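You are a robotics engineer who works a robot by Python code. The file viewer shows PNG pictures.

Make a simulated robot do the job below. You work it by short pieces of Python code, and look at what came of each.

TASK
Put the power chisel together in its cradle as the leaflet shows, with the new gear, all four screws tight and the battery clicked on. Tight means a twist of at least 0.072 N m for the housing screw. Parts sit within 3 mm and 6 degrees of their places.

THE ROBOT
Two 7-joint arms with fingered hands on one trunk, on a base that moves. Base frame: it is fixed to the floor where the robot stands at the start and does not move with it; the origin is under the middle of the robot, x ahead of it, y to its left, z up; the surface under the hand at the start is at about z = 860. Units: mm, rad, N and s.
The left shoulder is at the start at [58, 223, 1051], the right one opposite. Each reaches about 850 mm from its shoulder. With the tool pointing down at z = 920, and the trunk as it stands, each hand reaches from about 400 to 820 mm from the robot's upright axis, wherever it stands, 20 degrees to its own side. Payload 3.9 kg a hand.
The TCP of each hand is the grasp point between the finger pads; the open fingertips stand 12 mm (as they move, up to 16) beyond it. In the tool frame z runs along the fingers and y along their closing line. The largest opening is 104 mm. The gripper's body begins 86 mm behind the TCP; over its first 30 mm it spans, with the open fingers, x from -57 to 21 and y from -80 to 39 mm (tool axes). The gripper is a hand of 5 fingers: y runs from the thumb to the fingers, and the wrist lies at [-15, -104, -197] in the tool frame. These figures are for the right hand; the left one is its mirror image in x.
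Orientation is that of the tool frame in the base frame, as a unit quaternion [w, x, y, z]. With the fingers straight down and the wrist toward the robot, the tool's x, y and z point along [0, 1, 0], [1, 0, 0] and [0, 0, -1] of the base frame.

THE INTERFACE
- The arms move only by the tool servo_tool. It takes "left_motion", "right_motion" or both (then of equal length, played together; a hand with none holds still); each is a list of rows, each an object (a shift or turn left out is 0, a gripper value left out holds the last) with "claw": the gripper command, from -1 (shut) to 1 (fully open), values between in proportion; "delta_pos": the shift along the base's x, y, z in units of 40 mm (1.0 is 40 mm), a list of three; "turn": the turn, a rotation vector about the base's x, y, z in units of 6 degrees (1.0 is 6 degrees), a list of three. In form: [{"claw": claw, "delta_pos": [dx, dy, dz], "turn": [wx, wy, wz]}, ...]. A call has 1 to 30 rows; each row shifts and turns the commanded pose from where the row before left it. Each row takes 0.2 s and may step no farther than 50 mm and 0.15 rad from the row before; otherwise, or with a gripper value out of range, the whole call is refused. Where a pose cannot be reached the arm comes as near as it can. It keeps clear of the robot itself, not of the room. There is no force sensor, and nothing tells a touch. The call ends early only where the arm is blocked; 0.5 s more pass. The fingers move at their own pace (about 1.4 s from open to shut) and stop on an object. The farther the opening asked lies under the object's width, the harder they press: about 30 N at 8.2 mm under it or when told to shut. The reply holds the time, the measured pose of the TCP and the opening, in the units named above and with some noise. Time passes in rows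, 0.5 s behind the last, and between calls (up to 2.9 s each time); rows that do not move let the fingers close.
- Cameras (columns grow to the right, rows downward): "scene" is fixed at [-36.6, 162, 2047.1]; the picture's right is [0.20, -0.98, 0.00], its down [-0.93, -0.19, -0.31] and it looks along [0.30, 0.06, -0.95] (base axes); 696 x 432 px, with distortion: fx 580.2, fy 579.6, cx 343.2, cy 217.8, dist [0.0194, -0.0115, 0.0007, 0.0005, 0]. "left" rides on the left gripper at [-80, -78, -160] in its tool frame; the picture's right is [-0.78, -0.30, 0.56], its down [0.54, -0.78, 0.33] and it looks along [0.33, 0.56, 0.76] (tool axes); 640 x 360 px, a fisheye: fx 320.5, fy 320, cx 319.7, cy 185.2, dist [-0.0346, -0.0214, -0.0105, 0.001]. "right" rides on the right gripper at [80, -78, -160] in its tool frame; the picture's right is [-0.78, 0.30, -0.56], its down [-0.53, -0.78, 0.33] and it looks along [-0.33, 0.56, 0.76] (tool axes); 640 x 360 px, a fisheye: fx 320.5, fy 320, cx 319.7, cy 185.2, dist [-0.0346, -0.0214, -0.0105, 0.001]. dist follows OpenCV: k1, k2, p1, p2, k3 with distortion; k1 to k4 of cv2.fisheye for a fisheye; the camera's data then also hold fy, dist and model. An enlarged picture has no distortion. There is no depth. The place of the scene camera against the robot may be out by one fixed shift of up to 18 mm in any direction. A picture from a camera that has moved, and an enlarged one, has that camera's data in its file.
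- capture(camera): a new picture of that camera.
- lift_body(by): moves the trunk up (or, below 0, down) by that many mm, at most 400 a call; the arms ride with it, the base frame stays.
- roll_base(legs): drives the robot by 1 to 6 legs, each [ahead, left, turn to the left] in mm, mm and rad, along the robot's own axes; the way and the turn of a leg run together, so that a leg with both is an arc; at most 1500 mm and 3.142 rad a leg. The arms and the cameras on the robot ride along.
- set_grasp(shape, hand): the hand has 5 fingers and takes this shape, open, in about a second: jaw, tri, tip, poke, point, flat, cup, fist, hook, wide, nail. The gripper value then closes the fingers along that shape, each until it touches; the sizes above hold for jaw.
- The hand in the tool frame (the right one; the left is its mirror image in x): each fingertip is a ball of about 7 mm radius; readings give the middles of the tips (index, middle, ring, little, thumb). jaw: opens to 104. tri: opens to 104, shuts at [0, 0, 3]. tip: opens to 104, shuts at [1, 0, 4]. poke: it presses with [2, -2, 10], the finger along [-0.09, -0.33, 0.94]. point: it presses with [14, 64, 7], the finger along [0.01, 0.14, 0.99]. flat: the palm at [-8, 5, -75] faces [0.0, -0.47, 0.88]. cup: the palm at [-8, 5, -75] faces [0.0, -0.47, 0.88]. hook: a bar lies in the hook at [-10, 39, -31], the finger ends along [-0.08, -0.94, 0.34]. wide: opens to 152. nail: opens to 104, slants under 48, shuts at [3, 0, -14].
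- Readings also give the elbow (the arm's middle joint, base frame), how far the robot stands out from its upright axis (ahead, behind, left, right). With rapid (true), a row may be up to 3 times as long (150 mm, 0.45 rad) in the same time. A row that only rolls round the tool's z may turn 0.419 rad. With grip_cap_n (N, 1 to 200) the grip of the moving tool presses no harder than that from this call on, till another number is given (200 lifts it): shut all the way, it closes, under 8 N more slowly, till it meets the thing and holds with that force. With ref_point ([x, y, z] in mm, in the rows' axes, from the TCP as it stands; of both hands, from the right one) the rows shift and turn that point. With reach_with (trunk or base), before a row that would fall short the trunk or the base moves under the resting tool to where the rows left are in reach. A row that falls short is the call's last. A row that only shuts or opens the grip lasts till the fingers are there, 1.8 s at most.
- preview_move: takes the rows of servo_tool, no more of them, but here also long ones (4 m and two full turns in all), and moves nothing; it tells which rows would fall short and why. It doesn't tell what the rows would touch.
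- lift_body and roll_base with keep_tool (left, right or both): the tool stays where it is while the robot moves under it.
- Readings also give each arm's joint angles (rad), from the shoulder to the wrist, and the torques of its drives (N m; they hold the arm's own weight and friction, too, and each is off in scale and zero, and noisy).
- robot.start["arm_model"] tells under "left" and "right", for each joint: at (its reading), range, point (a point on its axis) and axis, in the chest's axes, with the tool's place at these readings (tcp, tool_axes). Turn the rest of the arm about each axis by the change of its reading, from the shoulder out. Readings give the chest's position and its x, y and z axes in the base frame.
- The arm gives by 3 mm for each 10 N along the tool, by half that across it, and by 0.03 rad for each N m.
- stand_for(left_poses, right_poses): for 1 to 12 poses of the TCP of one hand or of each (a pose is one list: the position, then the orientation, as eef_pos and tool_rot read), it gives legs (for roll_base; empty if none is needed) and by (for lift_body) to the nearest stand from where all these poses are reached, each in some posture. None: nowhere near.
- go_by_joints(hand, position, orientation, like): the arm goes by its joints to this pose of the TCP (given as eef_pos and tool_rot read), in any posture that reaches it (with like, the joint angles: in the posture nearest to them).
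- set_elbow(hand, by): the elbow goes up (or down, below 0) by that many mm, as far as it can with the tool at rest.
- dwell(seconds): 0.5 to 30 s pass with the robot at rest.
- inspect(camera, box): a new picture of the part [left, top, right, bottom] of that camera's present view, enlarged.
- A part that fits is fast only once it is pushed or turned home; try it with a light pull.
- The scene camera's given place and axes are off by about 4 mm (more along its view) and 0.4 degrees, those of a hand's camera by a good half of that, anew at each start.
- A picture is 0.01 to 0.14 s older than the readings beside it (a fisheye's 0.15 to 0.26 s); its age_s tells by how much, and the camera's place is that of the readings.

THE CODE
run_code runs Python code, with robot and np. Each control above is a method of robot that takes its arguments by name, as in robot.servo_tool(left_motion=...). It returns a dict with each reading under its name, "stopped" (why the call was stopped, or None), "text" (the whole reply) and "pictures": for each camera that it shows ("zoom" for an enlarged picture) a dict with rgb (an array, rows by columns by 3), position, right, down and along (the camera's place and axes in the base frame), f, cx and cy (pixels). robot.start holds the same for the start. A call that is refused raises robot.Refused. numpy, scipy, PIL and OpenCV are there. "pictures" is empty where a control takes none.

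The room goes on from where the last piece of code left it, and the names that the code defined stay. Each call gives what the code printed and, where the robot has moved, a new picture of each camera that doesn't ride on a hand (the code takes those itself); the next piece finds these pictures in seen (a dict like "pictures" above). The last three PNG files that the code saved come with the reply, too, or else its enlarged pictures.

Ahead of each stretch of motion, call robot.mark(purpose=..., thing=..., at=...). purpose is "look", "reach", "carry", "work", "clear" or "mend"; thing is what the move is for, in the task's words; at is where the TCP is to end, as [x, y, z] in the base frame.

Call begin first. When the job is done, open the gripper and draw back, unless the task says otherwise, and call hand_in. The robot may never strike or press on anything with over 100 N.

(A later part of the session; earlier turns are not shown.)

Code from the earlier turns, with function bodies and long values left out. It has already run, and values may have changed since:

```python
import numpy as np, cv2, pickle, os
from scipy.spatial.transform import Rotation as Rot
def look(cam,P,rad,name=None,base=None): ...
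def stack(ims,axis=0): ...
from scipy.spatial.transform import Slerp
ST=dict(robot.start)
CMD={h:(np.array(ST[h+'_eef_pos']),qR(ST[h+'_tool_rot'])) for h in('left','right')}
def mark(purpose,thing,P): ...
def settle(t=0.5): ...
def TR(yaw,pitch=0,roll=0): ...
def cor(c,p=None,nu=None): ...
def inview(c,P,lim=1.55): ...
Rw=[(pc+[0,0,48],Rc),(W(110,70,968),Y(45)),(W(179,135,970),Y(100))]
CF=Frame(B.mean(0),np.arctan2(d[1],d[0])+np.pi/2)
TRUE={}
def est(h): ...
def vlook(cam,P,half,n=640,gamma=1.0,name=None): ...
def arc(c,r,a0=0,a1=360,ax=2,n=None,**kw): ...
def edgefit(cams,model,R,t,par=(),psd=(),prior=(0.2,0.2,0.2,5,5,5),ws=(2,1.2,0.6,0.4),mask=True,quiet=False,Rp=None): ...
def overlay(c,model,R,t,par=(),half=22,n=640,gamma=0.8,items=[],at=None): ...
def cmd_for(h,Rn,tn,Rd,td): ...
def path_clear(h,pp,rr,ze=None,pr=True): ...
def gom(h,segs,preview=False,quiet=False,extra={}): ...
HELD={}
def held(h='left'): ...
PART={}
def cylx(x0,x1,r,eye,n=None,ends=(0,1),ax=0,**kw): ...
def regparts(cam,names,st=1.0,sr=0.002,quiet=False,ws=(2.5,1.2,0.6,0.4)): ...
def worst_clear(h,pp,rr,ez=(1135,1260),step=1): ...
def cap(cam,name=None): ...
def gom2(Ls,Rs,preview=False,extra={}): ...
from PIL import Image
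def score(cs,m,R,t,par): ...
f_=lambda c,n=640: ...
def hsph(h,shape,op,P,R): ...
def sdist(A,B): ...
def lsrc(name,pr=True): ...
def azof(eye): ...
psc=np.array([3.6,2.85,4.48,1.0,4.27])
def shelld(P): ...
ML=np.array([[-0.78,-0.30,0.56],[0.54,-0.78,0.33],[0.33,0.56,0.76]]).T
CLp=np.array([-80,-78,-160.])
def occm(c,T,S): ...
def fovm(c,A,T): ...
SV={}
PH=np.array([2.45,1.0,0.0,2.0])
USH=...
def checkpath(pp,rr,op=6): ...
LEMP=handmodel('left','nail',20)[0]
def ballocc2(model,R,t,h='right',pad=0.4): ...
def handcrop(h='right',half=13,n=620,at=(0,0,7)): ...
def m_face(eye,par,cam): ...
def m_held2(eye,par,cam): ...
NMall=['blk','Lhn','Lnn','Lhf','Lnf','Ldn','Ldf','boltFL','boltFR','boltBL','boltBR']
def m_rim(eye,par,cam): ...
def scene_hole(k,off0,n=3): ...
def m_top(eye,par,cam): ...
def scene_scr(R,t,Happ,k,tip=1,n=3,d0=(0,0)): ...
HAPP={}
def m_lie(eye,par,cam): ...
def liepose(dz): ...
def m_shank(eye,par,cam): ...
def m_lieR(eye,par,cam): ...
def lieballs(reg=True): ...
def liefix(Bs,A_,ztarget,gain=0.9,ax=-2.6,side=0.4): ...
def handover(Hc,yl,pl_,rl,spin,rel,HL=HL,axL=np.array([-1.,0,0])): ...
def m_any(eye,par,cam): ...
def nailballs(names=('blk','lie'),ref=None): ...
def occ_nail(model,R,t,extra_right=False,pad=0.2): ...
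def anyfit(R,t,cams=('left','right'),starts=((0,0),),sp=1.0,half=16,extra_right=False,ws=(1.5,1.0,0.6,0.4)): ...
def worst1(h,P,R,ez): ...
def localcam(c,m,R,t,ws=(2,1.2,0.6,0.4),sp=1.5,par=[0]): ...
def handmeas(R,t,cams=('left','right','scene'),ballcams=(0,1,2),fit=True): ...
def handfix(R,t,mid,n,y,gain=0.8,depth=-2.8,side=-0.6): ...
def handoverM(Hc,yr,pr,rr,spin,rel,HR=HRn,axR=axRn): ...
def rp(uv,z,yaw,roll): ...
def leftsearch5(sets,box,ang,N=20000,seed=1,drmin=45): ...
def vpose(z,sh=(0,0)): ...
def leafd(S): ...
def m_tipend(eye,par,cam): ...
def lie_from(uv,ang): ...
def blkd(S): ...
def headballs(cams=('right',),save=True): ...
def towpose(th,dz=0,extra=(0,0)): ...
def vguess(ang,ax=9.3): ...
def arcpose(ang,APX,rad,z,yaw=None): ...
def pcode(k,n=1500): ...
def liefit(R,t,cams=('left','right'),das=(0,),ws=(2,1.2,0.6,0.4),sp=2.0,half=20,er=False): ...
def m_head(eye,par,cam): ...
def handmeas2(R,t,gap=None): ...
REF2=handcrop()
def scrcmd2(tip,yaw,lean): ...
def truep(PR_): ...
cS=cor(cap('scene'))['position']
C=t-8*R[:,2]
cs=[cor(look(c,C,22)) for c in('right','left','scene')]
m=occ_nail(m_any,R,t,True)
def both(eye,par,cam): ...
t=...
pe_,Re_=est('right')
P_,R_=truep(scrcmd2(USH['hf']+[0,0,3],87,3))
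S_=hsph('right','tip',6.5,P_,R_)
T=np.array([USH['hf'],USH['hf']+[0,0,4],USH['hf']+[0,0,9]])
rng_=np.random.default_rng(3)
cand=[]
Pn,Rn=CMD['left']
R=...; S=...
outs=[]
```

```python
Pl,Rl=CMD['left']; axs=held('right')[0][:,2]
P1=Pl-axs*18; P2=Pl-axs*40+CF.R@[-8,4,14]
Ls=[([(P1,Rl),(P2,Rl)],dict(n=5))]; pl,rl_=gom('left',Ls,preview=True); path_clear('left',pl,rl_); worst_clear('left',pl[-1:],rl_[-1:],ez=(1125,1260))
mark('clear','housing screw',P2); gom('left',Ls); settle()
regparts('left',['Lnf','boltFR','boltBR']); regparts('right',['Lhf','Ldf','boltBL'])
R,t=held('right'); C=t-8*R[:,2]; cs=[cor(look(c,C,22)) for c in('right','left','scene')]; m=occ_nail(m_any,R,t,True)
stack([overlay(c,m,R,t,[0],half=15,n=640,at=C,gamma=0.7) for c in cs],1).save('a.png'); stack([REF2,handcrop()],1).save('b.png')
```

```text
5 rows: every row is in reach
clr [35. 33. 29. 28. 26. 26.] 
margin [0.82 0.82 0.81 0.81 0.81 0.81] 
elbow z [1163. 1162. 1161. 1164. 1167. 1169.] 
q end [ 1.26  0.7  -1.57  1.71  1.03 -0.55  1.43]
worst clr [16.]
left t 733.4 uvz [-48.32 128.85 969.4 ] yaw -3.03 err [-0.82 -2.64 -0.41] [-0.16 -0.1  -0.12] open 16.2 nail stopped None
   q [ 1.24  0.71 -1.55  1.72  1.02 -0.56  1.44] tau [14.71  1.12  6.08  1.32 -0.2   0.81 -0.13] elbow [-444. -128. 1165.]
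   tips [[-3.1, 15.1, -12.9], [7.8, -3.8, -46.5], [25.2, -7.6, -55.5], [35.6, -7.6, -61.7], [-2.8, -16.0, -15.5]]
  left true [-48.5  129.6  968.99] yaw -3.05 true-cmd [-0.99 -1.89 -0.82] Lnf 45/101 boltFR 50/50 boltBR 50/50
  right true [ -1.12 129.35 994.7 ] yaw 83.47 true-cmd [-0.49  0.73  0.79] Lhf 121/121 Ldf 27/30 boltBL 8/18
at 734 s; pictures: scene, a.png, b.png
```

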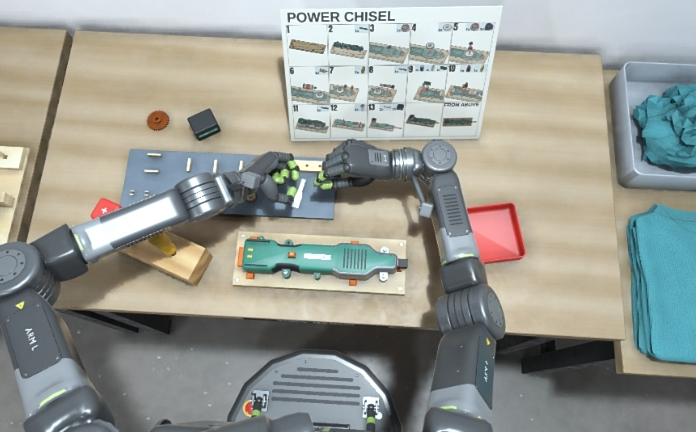

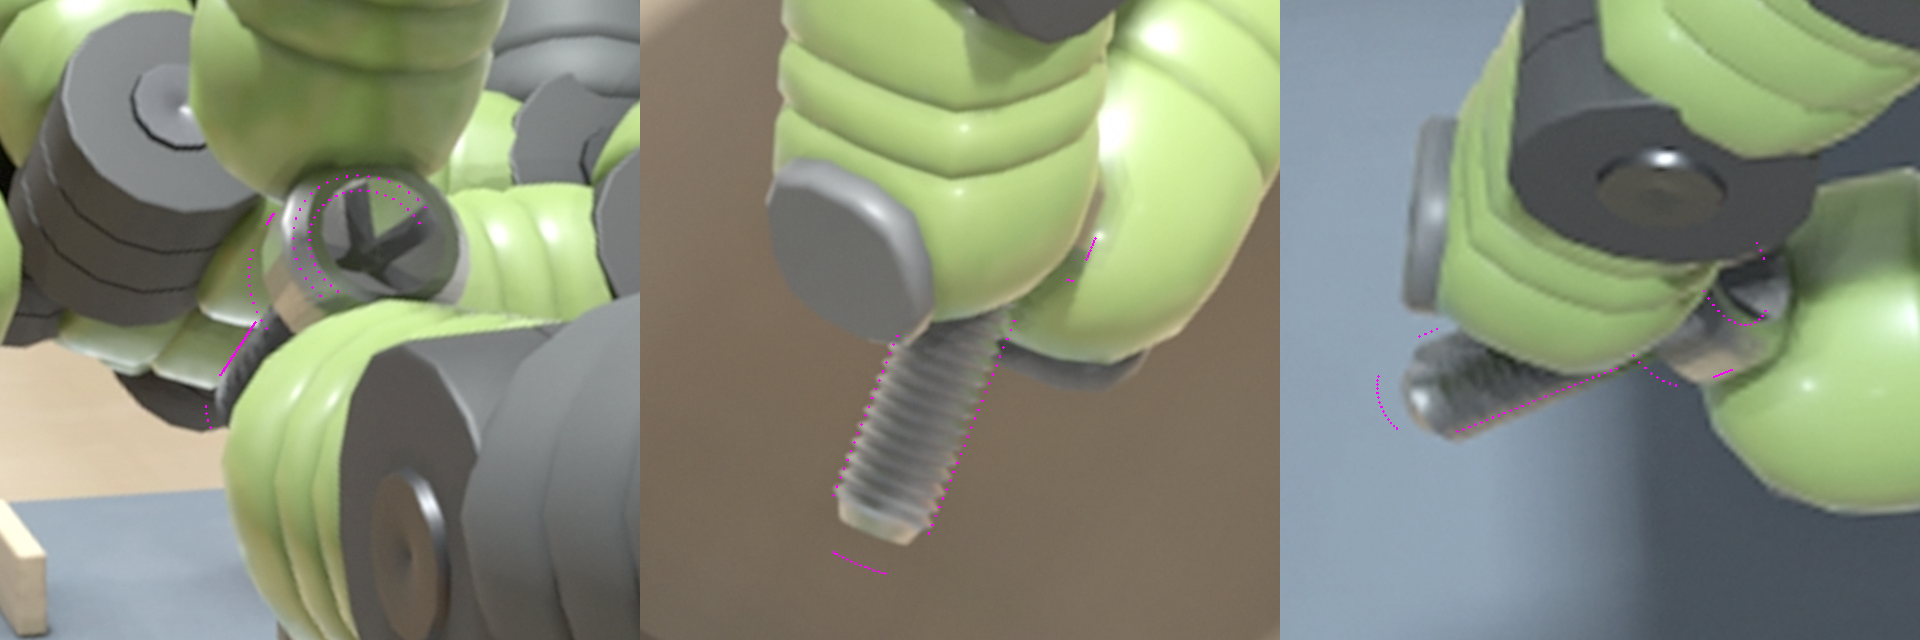

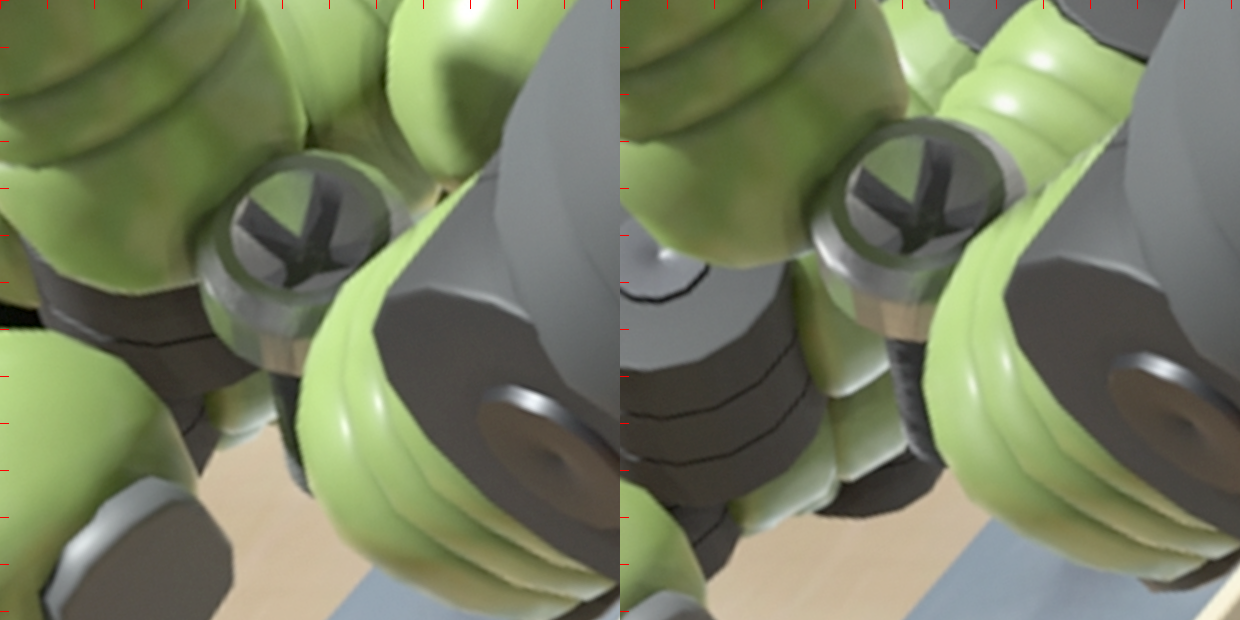

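```python
def scrfit3(R,t,cams=('right','left'),d0=((0,0,0),),half=15,sp=0.8,loc=True):
    C=t-8*R[:,2]; cs=[cor(look(c,C,half*1.4)) for c in cams]; pe_,Re_=est('right'); best=None
    for d in d0:
        t0=t+Re_@np.array(d,float); m=ballocc2(m_held2,R,t0,pad=0.0); Ra,ta,pa=edgefit(cs[:1],m,R,t0,PH,psd=[.01]*4,prior=(.03,.03,1e-3,sp,sp,sp),ws=(1.2,0.8,0.5,0.35),quiet=True); sc=score(cs[:1],m,Ra,ta,pa)
        if best is None or sc>best[0]: best=(sc,Ra,ta)
    _,R,t=best; m=ballocc2(m_held2,R,t,pad=0.0); mm=lambda e,p,cm:m(e,PH,cm); cs2=list(cs)
    for it in range(3):
        if loc: cs2=[cs[0]]+[localcam(c,mm,R,t,ws=(2,1.2,0.6,0.4) if it==0 else (0.6,0.4))[0] for c in cs2[1:]]
        R,t,pa=edgefit(cs2,m,R,t,PH,psd=[.01]*4,prior=(.08,.08,1e-3,.4,.4,.4),ws=(0.8,0.5,0.35),quiet=True)
    print('   t %.1f head'%ST['time'],CF.l(t),'| in tool',Re_.T@(t-pe_),Re_.T@R[:,2],'tip in tool',Re_.T@(t-20.3*R[:,2]-pe_),'score %.0f'%score(cs2,m,R,t,PH),'camera shifts',[CF.R.T@(a['position']-b['position']) for a,b in zip(cs2[1:],cs[1:])])
    stack([overlay(c,m,R,t,PH,half=half,n=min(800,1900//len(cs)),at=C,gamma=0.75) for c in cs2],1).save('a.png'); return R,t
Rs_,ts_=scrfit3(*held('right'),cams=('right','left','scene'),d0=((0,0,-1.4),(-0.6,0,-0.7),(-0.6,0.5,-1.4),(0,0.5,-0.7)))
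```

```text
Traceback (most recent call last):
  File "code529", line 12, in <module>
    Rs_,ts_=scrfit3(*held('right'),cams=('right','left','scene'),d0=((0,0,-1.4),(-0.6,0,-0.7),(-0.6,0.5,-1.4),(0,0.5,-0.7)))
            ~~~~~~~^^^^^^^^^^^^^^^^^^^^^^^^^^^^^^^^^^^^^^^^^^^^^^^^^^^^^^^^^^^^^^^^^^^^^^^^^^^^^^^^^^^^^^^^^^^^^^^^^^^^^^^^^
  File "code529", line 4, in scrfit3
    t0=t+Re_@np.array(d,float); m=ballocc2(m_held2,R,t0,pad=0.0); Ra,ta,pa=edgefit(cs[:1],m,R,t0,PH,psd=[.01]*4,prior=(.03,.03,1e-3,sp,sp,sp),ws=(1.2,0.8,0.5,0.35),quiet=True); sc=score(cs[:1],m,Ra,ta,pa)
                                                                           ~~~~~~~^^^^^^^^^^^^^^^^^^^^^^^^^^^^^^^^^^^^^^^^^^^^^^^^^^^^^^^^^^^^^^^^^^^^^^^^^^^^^^^^^^^^^^^^^^^^^
  File "code396", line 17, in m
    E=model(eye,par,cam); key=tuple(np.round(eye,3))
  File "code427", line 2, in m_held2
    ro,ri,rh,z1,z2=psc; a_=azof(eye); steep=np.degrees(np.arctan2(np.hypot(*eye[:2]),eye[2])); hid=z2+1+2.5/np.tan(np.radians(max(steep,8))); L=min(SL[0],SV.get('depth',99))
                                                                                                                                                ~~~^^^^^^^^^^^^^^^^^^^^^^^^^^
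ValueError: The truth value of an array with more than one element is ambiguous. Use a.any() or a.all()
at 734 s; pictures: 6595_zoom.png, 6597_zoom.png, 6599_zoom.png
```

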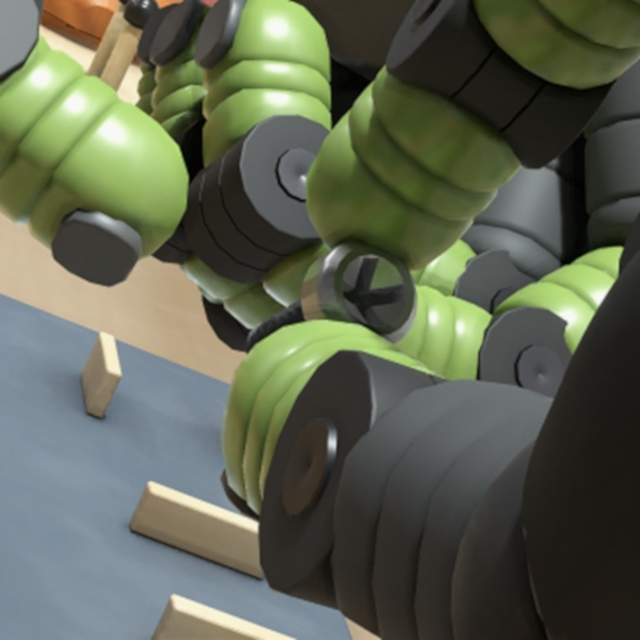

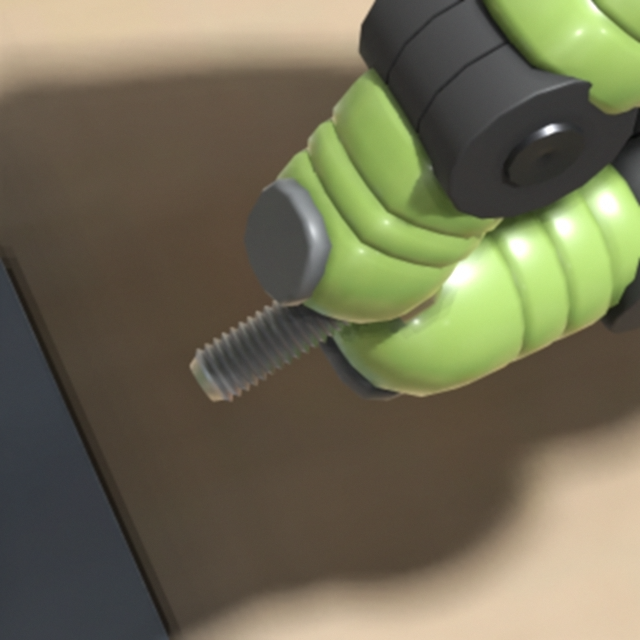

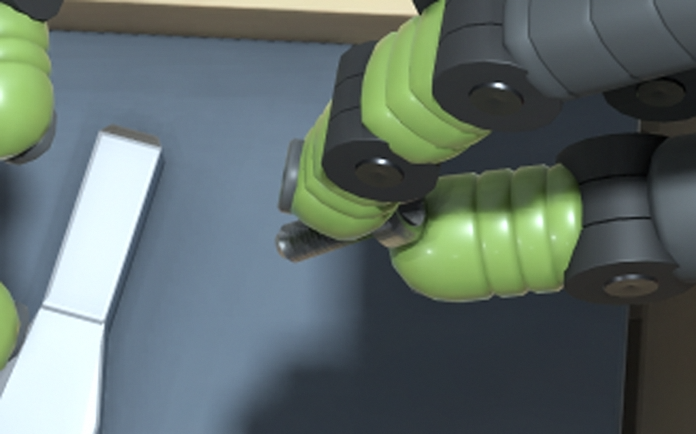

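```python
_=lsrc('m_held2'); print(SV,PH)
SL=[20.3]; SV['depth']=99
Rs_,ts_=scrfit3(*held('right'),cams=('right','left','scene'),d0=((0,0,-1.4),(-0.6,0,-0.7),(-0.6,0.5,-1.4),(0,0.5,-0.7)))
```

```text
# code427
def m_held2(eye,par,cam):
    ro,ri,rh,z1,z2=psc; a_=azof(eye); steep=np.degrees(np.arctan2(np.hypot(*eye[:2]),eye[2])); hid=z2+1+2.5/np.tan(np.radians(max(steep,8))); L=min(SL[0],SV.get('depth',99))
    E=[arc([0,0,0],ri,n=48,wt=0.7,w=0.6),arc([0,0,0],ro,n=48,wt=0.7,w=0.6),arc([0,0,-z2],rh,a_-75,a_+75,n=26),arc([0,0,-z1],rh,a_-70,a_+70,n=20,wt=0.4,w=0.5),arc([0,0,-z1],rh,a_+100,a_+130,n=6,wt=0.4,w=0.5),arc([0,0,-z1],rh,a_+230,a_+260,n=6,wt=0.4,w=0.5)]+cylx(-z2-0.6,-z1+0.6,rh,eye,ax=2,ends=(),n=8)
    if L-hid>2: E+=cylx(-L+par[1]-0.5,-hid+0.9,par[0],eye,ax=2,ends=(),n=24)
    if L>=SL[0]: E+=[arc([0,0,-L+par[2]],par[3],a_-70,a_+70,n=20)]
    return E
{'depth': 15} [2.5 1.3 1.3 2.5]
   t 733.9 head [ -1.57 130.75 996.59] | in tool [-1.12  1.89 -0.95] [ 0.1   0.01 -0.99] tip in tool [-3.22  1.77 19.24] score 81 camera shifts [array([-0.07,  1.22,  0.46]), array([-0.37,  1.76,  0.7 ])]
at 734 s; pictures: a.png
```

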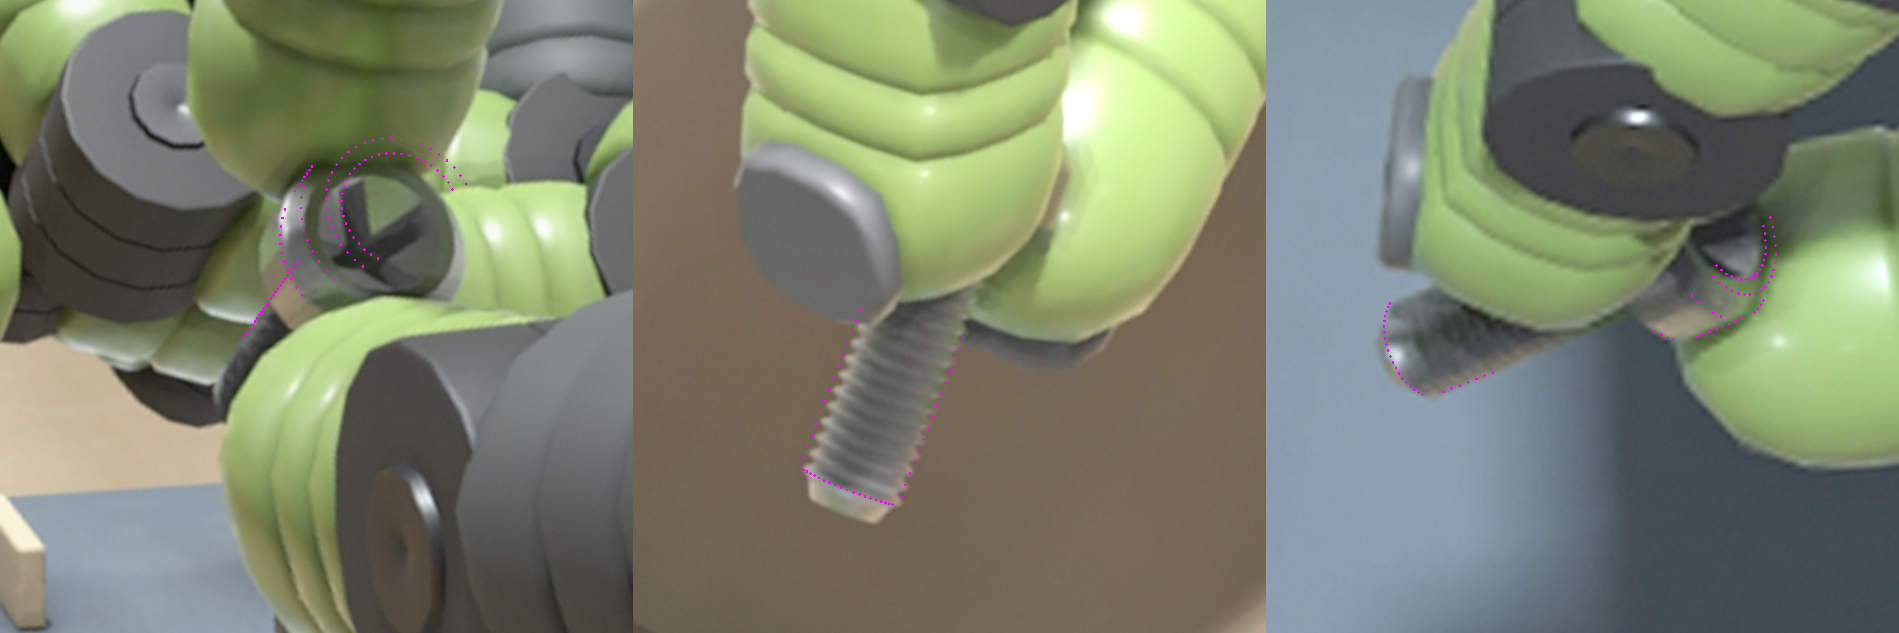

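```python
def m_hs(eye,par,cam):
    ro,ri,rh,z1,z2=psc; a_=azof(eye)
    if cam=='right': return [arc([0,0,0],ri,n=48,w=0.6),arc([0,0,0],ro,a_-60,a_+230,n=36,wt=0.7,w=0.6),arc([0,0,-z1],rh,a_+60,a_+110,n=8,wt=0.6,w=0.5),arc([0,0,-z1],rh,a_-110,a_-60,n=8,wt=0.6,w=0.5)]
    return [arc([0,0,-20.28],1.68,a_-55,a_+55,n=14,wt=0.6)]+cylx(-18.8,-11.5 if cam=='left' else -15,2.45,eye,ax=2,ends=(),n=28)+([arc([0,0,0],ri,n=44,w=0.6,wt=0.4)] if cam=='scene' else [])
R,t=held('right'); pe_,Re_=est('right'); C=t-8*R[:,2]; cs=[cor(look(c,C,21)) for c in('right','left','scene')]; best=None
for d in [(x,y,-1.2) for x in(-0.6,0,0.5) for y in(-0.5,0,0.5)]:
    Ra,ta,_=edgefit(cs[:1],m_hs,R,t+Re_@np.array(d),[0],psd=[1],prior=(.01,.01,1e-3,.6,.6,.6),ws=(0.8,0.5,0.35),quiet=True,mask=False); sc=score(cs[:1],m_hs,Ra,ta,[0])
    if best is None or sc>best[0]: best=(sc,Ra,ta)
sc,R,t=best; print(sc,Re_.T@(t-pe_))
for it in range(2): R,t,_=edgefit(cs,m_hs,R,t,[0],psd=[1],prior=(.06,.06,1e-3,.5,.5,.5),ws=(0.8,0.5,0.35),quiet=True,mask=False)
print('in tool',Re_.T@(t-pe_),Re_.T@R[:,2],'tip',Re_.T@(t-20.3*R[:,2]-pe_),score(cs,m_hs,R,t,[0]))
stack([overlay(c,m_any if c['cam']!='right' else (lambda e,p,cm:m_hs(e,p,cm)+m_any(e,p,cm)[-3:]),R,t,[0],half=15,n=640,at=C,gamma=0.7) for c in cs],1).save('a.png'); Rs_,ts_=R,t
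```

```text
9.695450302695122 [-0.11  0.89 -0.5 ]
in tool [-0.22  1.13 -0.25] [ 0.16  0.17 -0.97] tip [-3.4  -2.23 19.51] 105.58699356313394
at 734 s; pictures: a.png
```

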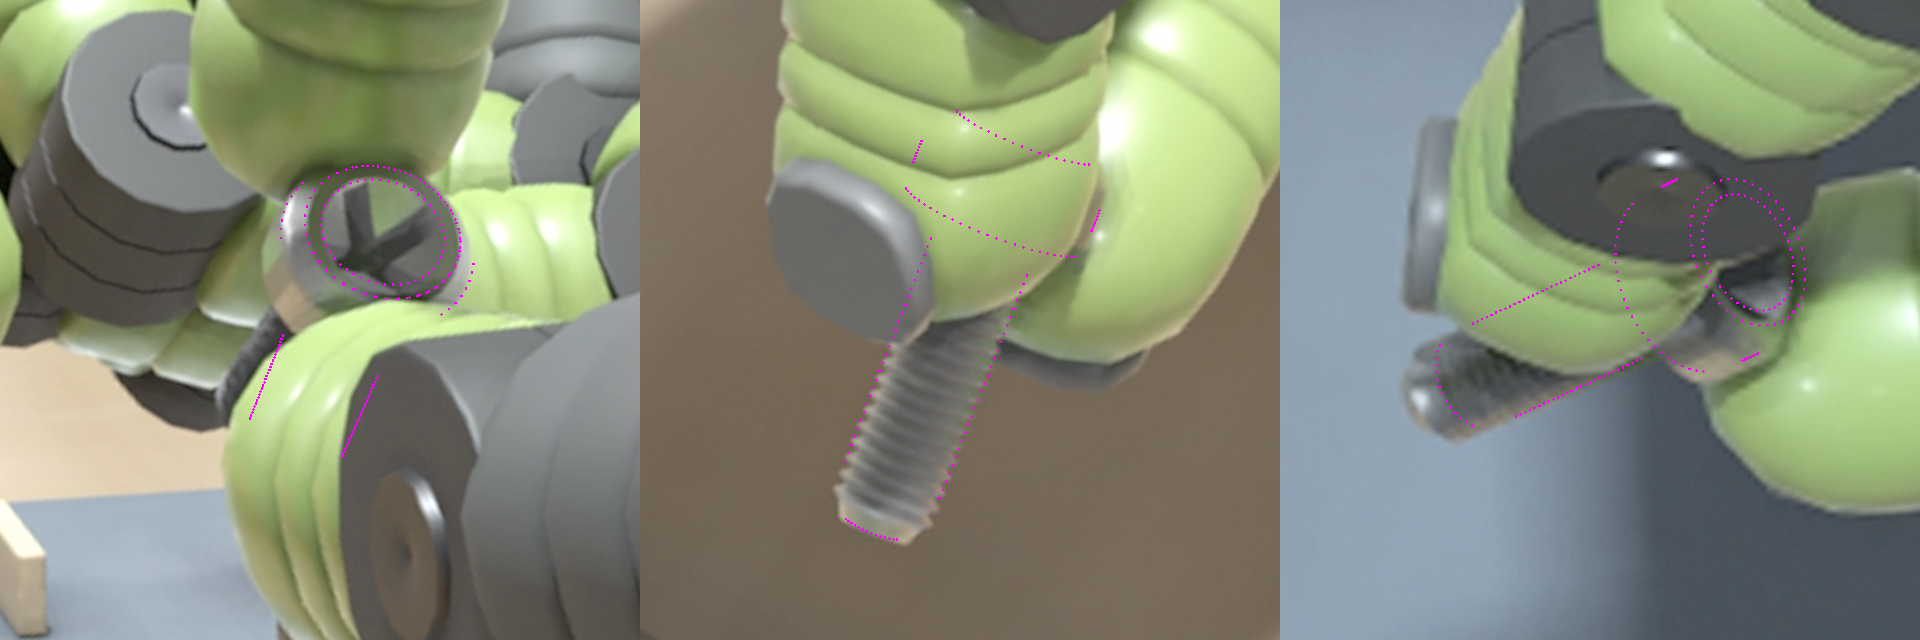

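```python
def m_hr(eye,par,cam):
    E=m_hs(eye,par,cam)
    if cam=='right':
        ee=cylx(-18.8,-12,2.45,eye,ax=2,ends=(),n=16); yv=Rw.T@Re_[:,1]; E=E+[max(ee,key=lambda e:e['P'].mean(0)@yv)]
    return E
axr=np.array([0.105,0.015,-0.99]); axr/=np.linalg.norm(axr); R=Re_@Rot.align_vectors([axr],[[0,0,1]])[0].as_matrix(); t=pe_+Re_@[-0.15,0.9,-0.4]; cs2=list(cs)
for it in range(3):
    Rw=R; cs2=[cs[0]]+[localcam(c,m_hs,R,t,ws=(1.5,0.8,0.5) if it==0 else (0.5,0.35))[0] for c in cs2[1:]]
    R,t,_=edgefit(cs2,m_hr,R,t,[0],psd=[1],prior=(.03,.03,1e-3,.3,.3,.3),ws=(0.6,0.4,0.3),quiet=True,mask=False)
    print('in tool',Re_.T@(t-pe_),Re_.T@R[:,2],'tip',Re_.T@(t-20.3*R[:,2]-pe_),score(cs2,m_hr,R,t,[0]),[CF.R.T@(a['position']-b['position']) for a,b in zip(cs2[1:],cs[1:])])
stack([overlay(c,m_hr,R,t,[0],half=15,n=640,at=C,gamma=0.7) for c in cs2],1).save('a.png'); Rs_,ts_=R,t
```

```text
in tool [-0.13  0.89 -0.48] [ 0.11  0.02 -0.99] tip [-2.31  0.55 19.7 ] 118.63126469450992 [array([-0.04, -0.  , -0.03]), array([-0.13,  0.45,  0.18])]
in tool [-0.09  0.85 -0.56] [ 0.11  0.02 -0.99] tip [-2.31  0.54 19.61] 116.93381859266196 [array([0.03, 0.01, 0.02]), array([-0.03,  0.49,  0.19])]
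in tool [-0.05  0.81 -0.64] [ 0.11  0.01 -0.99] tip [-2.31  0.54 19.54] 116.30561046287538 [array([0.1 , 0.01, 0.07]), array([0.04, 0.51, 0.19])]
at 734 s; pictures: a.png
```

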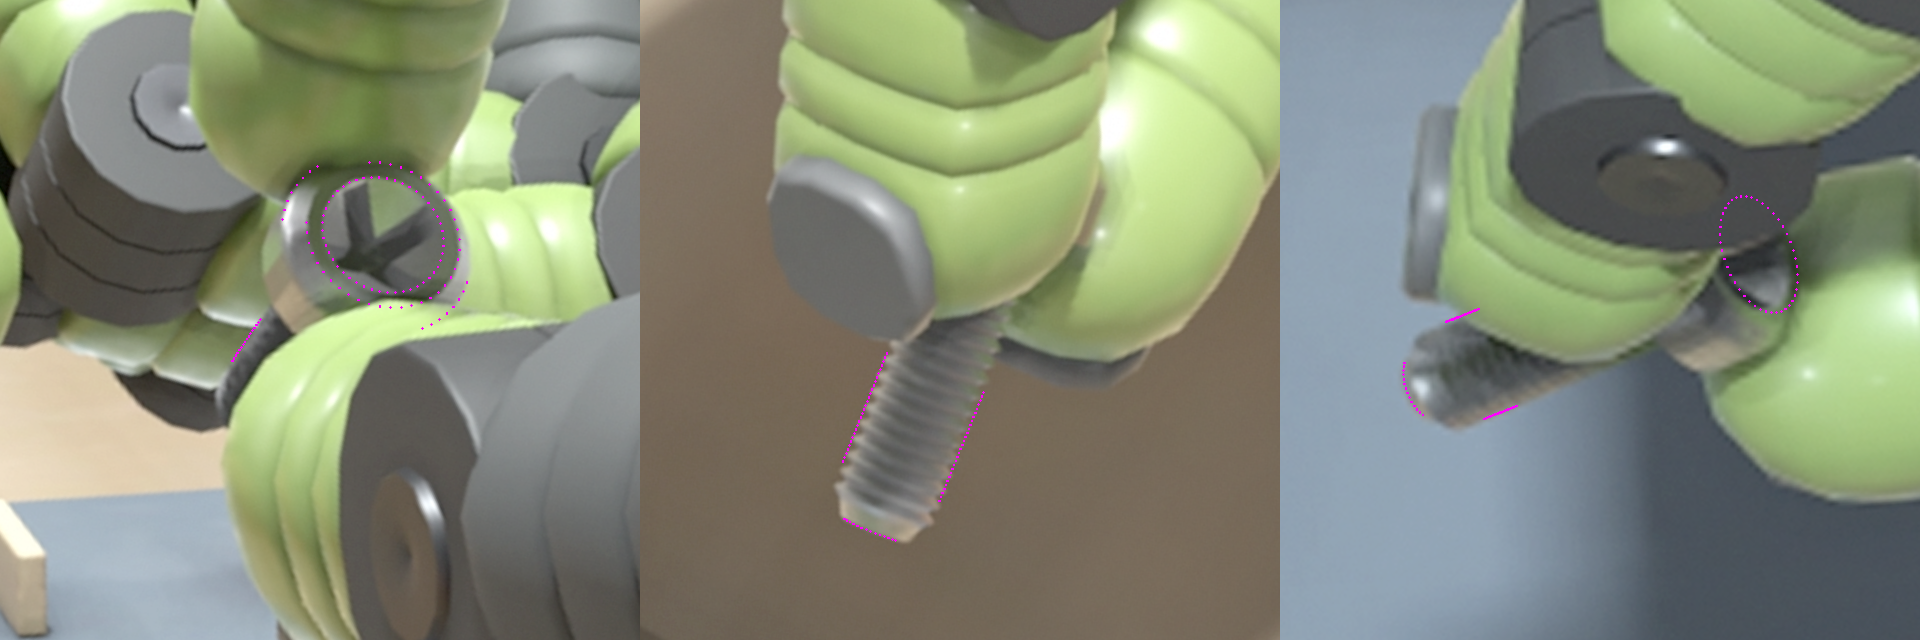

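```python
HELD['right']=(Re_.T@Rs_,np.array([-0.12,0.88,-0.48])); REF2=handcrop()
HAPP['hf'],Ia=scene_hole('hf',(0,0.2),n=4); Ia.save('a.png')
for k in range(368,382): pcode(k,900)
```

```text
hole seen at [[-0.18 -0.18 -0.18 -0.18]
 [-0.02 -0.02 -0.02 -0.02]
 [-0.   -0.   -0.   -0.  ]]
# code368
c=cor(cap('right'))
rv=ts_-c['position']
rv/=np.linalg.norm(rv)
t0_=ts_+rv*(896.8-ts_[2])/rv[2]
Rs_,ts_=scrfit(Rs_,t0_,cams=('right',),prior=(.1,.1,1e-3,.3,.3,.3))
hold('right',Rs_,ts_)
print(CF.l(ts_+Rs_@[0,0,-16]))
Pq,Rq=CMD['right']
gom('right',[([(Pq+CF.R@[-0.5,-0.6,13],Rq)],dict(n=4))],quiet=True)
settle()
regparts('right',['blk'],quiet=True)
pinch_err(2)
SV['depth']=99
Rs_,ts_=scrfit(*held('right'),cams=('right',),prior=(.1,.1,1e-3,.3,.3,.3))
hold('right',Rs_,ts_)
# code369
settle()
regparts('right',['blk'],quiet=True)
Rs_,ts_=scrfit(*held('right'),cams=('right',),prior=(.1,.1,1e-3,.3,.3,.3))
hold('right',Rs_,ts_)
print(ST['right_fingertips'],ST['time'])
# code370
segs=[([scrcmd(CF.w([-25,188,935]),10,0.3),scrcmd(CF.w([40,105,965]),42,0.6),scrcmd(CF.w([115,-2,968]),80,0.9),scrcmd(USH['nn']+CF.R@[0,-2,46],91,0.9),scrcmd(USH['nn']+CF.R@[0,0,25.0],93,0.9)],dict(vmax=28))]
pr_,rr_=gom('right',segs,preview=True)
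path_clear('right',pr_,rr_)
checkpath(pr_,rr_)
# code371
mark('carry','screw',segs[0][0][-1][0])
gom('right',segs,quiet=True)
settle()
base=cap('right')
print([k for k in('Lnn','Ldn','Lhn','boltFR','boltFL','blk','boltBR') if inview(cor(base),PART[k][1],1.9)],ST['right_fingertips'])
NM=['Lnn','Ldn','boltFR','boltFL']
regparts('right',NM)
showreg('right',NM,470)
SV['depth']=99
Rs_,ts_=scrfit(*held('right'),cams=('right',),prior=(.1,.1,1e-3,.4,.4,.4))
tiperr(Rs_,ts_,'nn')
hold('right',Rs_,ts_)
f_(base,540).save('c.png')
# code372
for L_ in LOG[-40::4]: print(L_['time'],L_['left_opening'],L_['left_fingertips'])
regparts('left',['blk'])
Rh_,th_=held('left')
print('expected tip',CF.l(th_+Rh_@TIP))
cS=cap('scene')
stack([Image.fromarray(vlook('scene',CF.w([-25,180,872]),45,n=640)['rgb']),Image.fromarray(vlook('left',CF.w([-25,180,872]),45,n=640)['rgb'])],1).save('b.png')
cs=[cor(look(c,th_+Rh_@[0,0,-110],125)) for c in('left','right','scene')]
stack([overlay(c,m_all,Rh_,th_,np.r_[pdv,pbt],half=h_,n=640,at=th_+Rh_@[0,0,-110]) for c,h_ in zip(cs,(75,125,110))],1).save('a.png')
# code373
vs=[virt(c,th_+Rh_@[0,0,-110],h_,n=640,upv=(0,0,1) if c['cam']!='scene' else CF.R[:,1]) for c,h_ in zip(cs,(75,125,110))]
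obs={'tip':((424,536),(956-640,625),(1790-1280,475)),'pTn':((297,207),(897-640,128),(1481-1280,297)),'pBn':((383,388),(904-640,288),(1603-1280,378)),'pBf':((420,290),(973-640,285),(1635-1280,313))}
Q3={k:tri(list(zip(vs,map(np.array,v))))[0] for k,v in obs.items()}
M3={'tip':TIP,'pTn':[21.15,-13,-29.4],'pBn':[21.15,-13,-93.75],'pBf':[21.15,13,-93.75]}
A_=np.array([M3[k] for k in Q3],float)
B_=np.array([Q3[k] for k in Q3])
Rr,_=Rot.align_vectors(B_-B_.mean(0),A_-A_.mean(0))
Ra=Rr.as_matrix()
ta=B_.mean(0)-Ra@A_.mean(0)
print(np.linalg.norm(A_@Ra.T+ta-B_,axis=1))
mo=occl(m_all,Ra,ta,['left'],pad=3)
Ra,ta,_=edgefit(cs,mo,Ra,ta,np.r_[pdv,pbt],psd=[.005]*17,prior=(.03,.03,.1,2,2,2),ws=(2.5,1.5,1.0,0.6),mask=True)
stack([overlay(c,mo,Ra,ta,np.r_[pdv,pbt],half=h_,n=640,at=ta
# code374
hold('left',Ra,ta)
Ls=[([drvcmd(CF.w([-345,205,935]),0,partial(Ra,0.3,-21)),drvcmd(CF.w([-360,110,955]),0,partial(Ra,0.75,-21)),drvcmd(STANDH+CF.R@[0,12,20],-21),drvcmd(STANDH+[0,0,12],-21)],dict(vmax=30))]
pl,rl_=gom('left',Ls,preview=True)
path_clear('left',pl,rl_)
for p,r in list(zip(pl,rl_))[-4:]:
    S=hsph('left','jaw',36,p,r); q=CF.l(S[:,:3]); print(CF.l(p).round(0),'yellow',(np.hypot(np.maximum(np.hypot(q[:,0]+291,q[:,1]+8)-16,0),np.maximum(q[:,2]-1056,0))-S[:,3]).min().round(0))
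print(eul(rl_[-1]@Y(0).T@CF.R))
Pq,Rq=CMD['right']
OFFB=CF.R@np.array([0.2,0.4,-1.2])
Rs=[([(Pq+CF.R@[0,-2,20],Rq),viapose([112,0,962],80,-16),viapose([25,105,955],42,-16),viapose([-62,198,928],12,-16),blockpose(1,908,-16,8),blockpose(1,891,-16,8)],dict(vmax=30,claw=cl(14)))]
pr_,rr_=gom('right',Rs,preview=True)
path_clear('right',pr_,rr_)
checkpath(pr_,rr_,9)
n=max(len(pl),len(pr_))
print([round(float(s
# code375
mark('mend','powered driver',pl[-1])
gom('left',Ls,quiet=True,extra={'grip_cap_n':200})
settle()
survey(('left',))
regparts('right',['Lnn','Ldn','boltFR','boltFL'],quiet=True)
print(ST['left_fingertips'])
Ra,ta=held('left')
stack([overlay(cor(look(c,ta+Ra@[0,0,-200],42)),m_all,Ra,ta,np.r_[pdv,pbt],half=36,n=640,at=ta+Ra@[0,0,-205]) for c in('left','right','scene')],1).save('a.png')
# code376
Pp=np.array([0,0,-38.])
best=None
cs,vs=ptsfit_views(Ra,ta)
par_=np.r_[pdv,pbt]
G=ta+Ra@Pp
for dp in(-6,-7.5,-9):
    for dr in(-1,1):
        R1=Ra@Rot.from_euler('YX',[dp,dr],degrees=True).as_matrix(); t1=G-R1@Pp; mo=occl(m_all,R1,t1,['left'],pad=3)
        R2,t2,_=edgefit(cs,mo,R1,t1,par_,psd=[.005]*17,prior=(.05,.05,.1,3,3,3),ws=(4,2.5,1.5,1.0,0.6),quiet=True); sc=score(cs,mo,R2,t2,par_); print(dp,dr,round(sc),CF.l(t2+R2@TIP),eul(R2))
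        if best is None or sc>best[0]: best=(sc,R2,t2,mo)
sc,Ra,ta,mo=best
stack([overlay(c,mo,Ra,ta,par_,half=h_,n=900,at=ta+Ra@[0,0,-125]) for c,h_ in zip(cs,(62,105))],1).save('a.png')
pe_,Re_=est('left')
for f in ST['left_fingertips']: print(Ra.T@(pe_+Re_@np.array(f)-ta))
# code377
hold('left',Ra,ta)
gom('left',[([drvcmd(STANDH+[0,0,5],0,partial(Ra,0.45,-21.5))],dict(n=4))],quiet=True)
survey(('left',),quiet=True)
Ra,ta=drvtrack(*held('left'))
# code378
Pq,Rq=CMD['left']
sh=CF.R@np.array([-3.9,2.9,0])
gom('left',[([(Pq+sh-[0,0,2],Rq)],dict(n=1)),([(Pq+sh-[0,0,16],Rq)],dict(n=3,ease=False))],quiet=True)
survey(('left',),quiet=True)
Ra,ta=drvtrack(*held('left'),starts=((0,0),(-1,0),(1,0)))
Image.fromarray(vlook('right',STANDH+[0,0,5],20)['rgb']).save('b.png')
# code379
Pq,Rq=CMD['left']
pe_,Re_=est('left')
G=ta+Ra@Pp
Gd=np.r_[STANDH[:2],G[2]]
dR=Rot.from_rotvec(0.4*np.cross(Ra[:,2],[0,0,1])).as_matrix()
P1=Pq+(Gd+dR@(pe_-G)-pe_)
R1=dR@Rq
gom('left',[([(P1-[0,0,3],R1)],dict(n=4)),([(P1-[0,0,25],R1)],dict(n=3,ease=False))],quiet=True)
survey(('left',),quiet=True)
Ra,ta=drvtrack(RZc(-21),Gd-[0,0,25]-RZc(-21)@Pp,starts=((0,0),(-1,0),(1,0)))
# code380
Pq,Rq=CMD['left']
P1=Pq+CF.R@[1.2,-0.6,-27]
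gom('left',[([(P1,Rq)],dict(n=3)),([(P1,Rq)],dict(n=3,claw=cl(72)))],quiet=True)
settle()
survey(('left',),quiet=True)
print(ST['left_fingertips'])
Ra,ta=drvtrack(RZc(-21),DRVST[1],starts=((0,0),))
# code381
DRVST=(Ra.copy(),ta.copy())
CYL['red']=(-370,21,27,1087)
LEMP=handmodel('left','nail',20)[0]
setsF=scene_sets(('hf','nf'),((0,5,16),(1,5,16)))
o0,C0=chest_now()
cand=leftsearch3(setsF,np.array([HOL4['hf']+[0,0,25],HOL4['nf']+[0,0,25]]),((-420,-220),(110,230),(1000,1150)))
at 734 s; pictures: a.png
```

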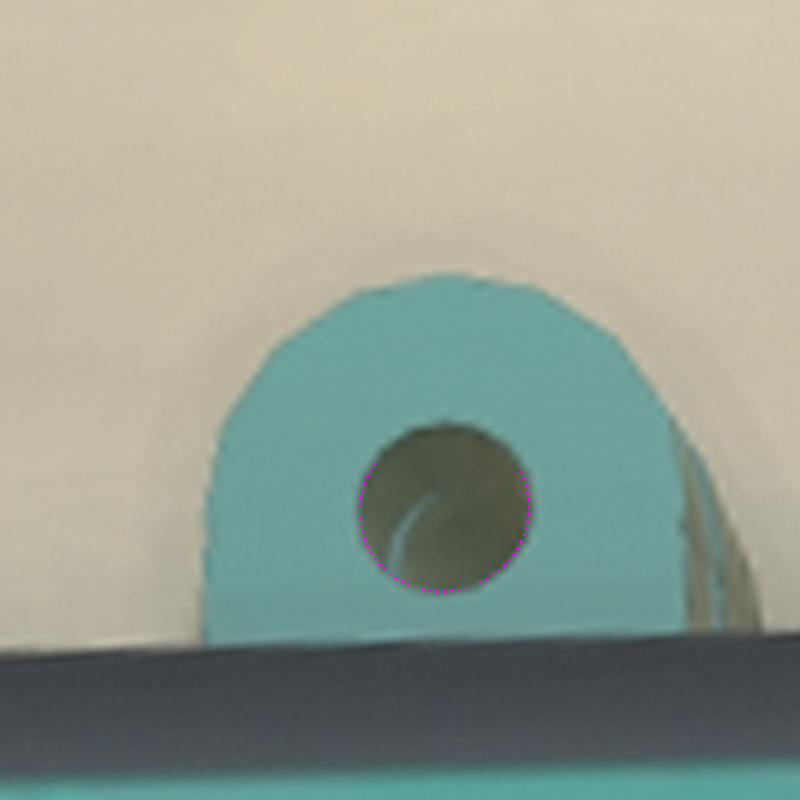

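```python
Pl,Rl=CMD['left']; PLw,RLw=CF.w([-300,75,1140]),TR(-21,0,0)
Ls=[([(CF.w([-95,135,1015]),TR(-6,5,-36)),(CF.w([-200,115,1095]),TR(-14,2,-16)),(PLw,RLw)],dict(vmax=30))]
Pq,Rq=CMD['right']; PH_,RH_=scrcmd2(USH['hf']+CF.R@[0,1.5,9],87,3); sl=Slerp([0,1],Rot.from_matrix([Rq,RH_]))
Rs=[([(Pq,Rq)],dict(n=5)),([(CF.w([-22,100,990]),sl(0.35).as_matrix()),(CF.w([-55,55,968]),sl(0.85).as_matrix()),(PH_+CF.R@[0,3,18],RH_),(PH_,RH_)],dict(vmax=16,wmax=0.08))]
(pl,rl_),(pr_,rr_)=gom2(Ls,Rs,preview=True)
ol=path_clear('left',pl,rl_); or_=path_clear('right',pr_,rr_)
print([round(float(sdist(hsph('left','nail',16,pl[i],rl_[i]),hsph('right','tip',7,pr_[i],rr_[i])))) for i in range(len(pl))]); checkpath(pr_,rr_,6.5)
worst_clear('left',pl[:14],rl_[:14],ez=(1140,1400)); print(TRUE['right'][0]@CF.R,CF.l(PH_))
```

```text
20 rows: every row is in reach
clr [ 25.  33.  51.  70.  92. 113. 117. 110. 106.  98.  89.  86.  86.  86.  86.  86.  86.  86.  86.  86.  86.] 
margin [0.81 0.8  0.78 0.77 0.75 0.72 0.7  0.67 0.64 0.61 0.58 0.55 0.54 0.54 0.54 0.54 0.54 0.54 0.54 0.54 0.54] 
elbow z [1166. 1178. 1199. 1217. 1232. 1246. 1257. 1267. 1274. 1278. 1281. 1281. 1281. 1281. 1281. 1281. 1281. 1281. 1281. 1281. 1281.] 
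q end [ 1.8   1.22 -1.56  1.97  1.47 -1.15  0.44]
clr [137. 137. 137. 137. 137. 137. 144. 157. 169. 176. 182. 188. 193. 198. 202. 191. 179. 167. 158. 157. 157.] 
margin [0.55 0.55 0.55 0.55 0.55 0.55 0.58 0.64 0.69 0.73 0.77 0.79 0.8  0.8  0.8  0.79 0.77 0.76 0.74 0.74 0.74] 
elbow z [1047. 1047. 1047. 1047. 1047. 1047. 1046. 1046. 1048. 1051. 1056. 1062. 1068. 1074. 1081. 1087. 1093. 1095. 1096. 1091. 1089.] 
q end [ 1.02  0.34 -1.17  1.5   1.48 -1.19 -0.5 ]
[36, 43, 64, 89, 115, 142, 164, 183, 202, 221, 240, 252, 254, 245, 236, 228, 221, 218, 220, 227, 230]
shell [107. 107. 107. 107. 107. 107. 107. 103.  97.  91.  85.  79.  72.  65.  58.  50.  40.  25.  12.   5.   3.]
worst clr [ 19.  22.  31.  44.  58.  75.  83. 105. 104.  98.  89.  86.  86.  86.]
[-0.49  0.73  0.79] [-64.89  32.87 928.13]
at 734 s; pictures: scene
```

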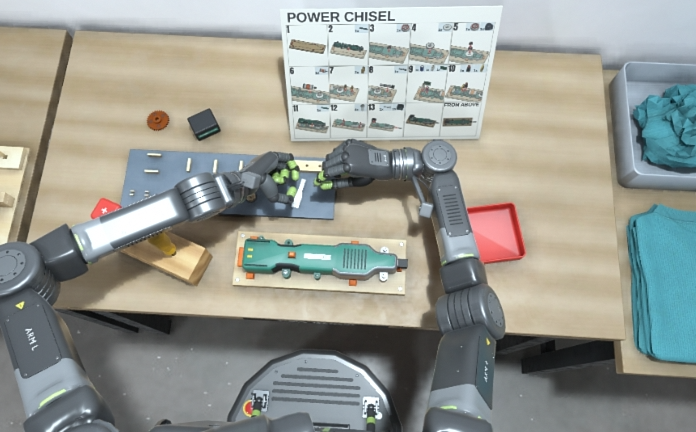

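```python
PH_,RH_=scrcmd2(USH['hf']+CF.R@[0,1.8,11],87,3)
Rs=[([(Pq,Rq)],dict(n=4)),([(CF.w([-22,100,990]),sl(0.35).as_matrix()),(CF.w([-55,55,968]),sl(0.85).as_matrix()),(PH_+CF.R@[0,3,17],RH_),(PH_,RH_)],dict(vmax=16,wmax=0.08))]
mark('carry','housing screw',PH_); gom2(Ls,Rs); settle()
base=cap('right'); print([k for k in NMall if inview(cor(base),PART[k][1],1.9)]); f_(base,700).save('c.png')
stack([REF2,handcrop(),Image.fromarray(vlook('scene',USH['hf']+[0,0,15],22,n=620)['rgb'])],1).save('b.png')
```

```text
left t 738.6 uvz [-302.94   72.61 1139.  ] yaw -21.05 err [-2.94 -2.39 -1.  ] [ 0.06 -0.1  -0.05] open 16.2 nail stopped None
   q [ 1.77  1.22 -1.52  1.99  1.47 -1.16  0.44] tau [11.39 -1.87  5.85 -1.03 -0.27  0.42  0.01] elbow [-545. -247. 1277.]
   tips [[-3.1, 15.1, -12.9], [7.8, -3.8, -46.5], [25.2, -7.6, -55.5], [35.6, -7.6, -61.7], [-2.8, -16.0, -15.5]]
right t 738.6 uvz [-66.09  33.5  929.5 ] yaw 86.73 err [-1.2   0.33 -0.63] [-0.03  0.19 -0.12] open 7.6 tip stopped None
   q [ 1.02  0.34 -1.18  1.5   1.49 -1.18 -0.5 ] tau [14.08  0.57  6.58  3.19  0.49  0.55  0.07] elbow [ 291.  -99. 1092.]
   tips [[0.8, 10.9, 4.0], [-7.6, -3.8, -53.6], [-24.9, -5.8, -60.8], [-35.5, -7.0, -67.1], [0.5, -9.5, 3.1]]
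['blk', 'Lhn', 'Lhf', 'Ldn', 'Ldf', 'boltFL', 'boltBL']
at 739 s; pictures: scene, c.png, b.png
```

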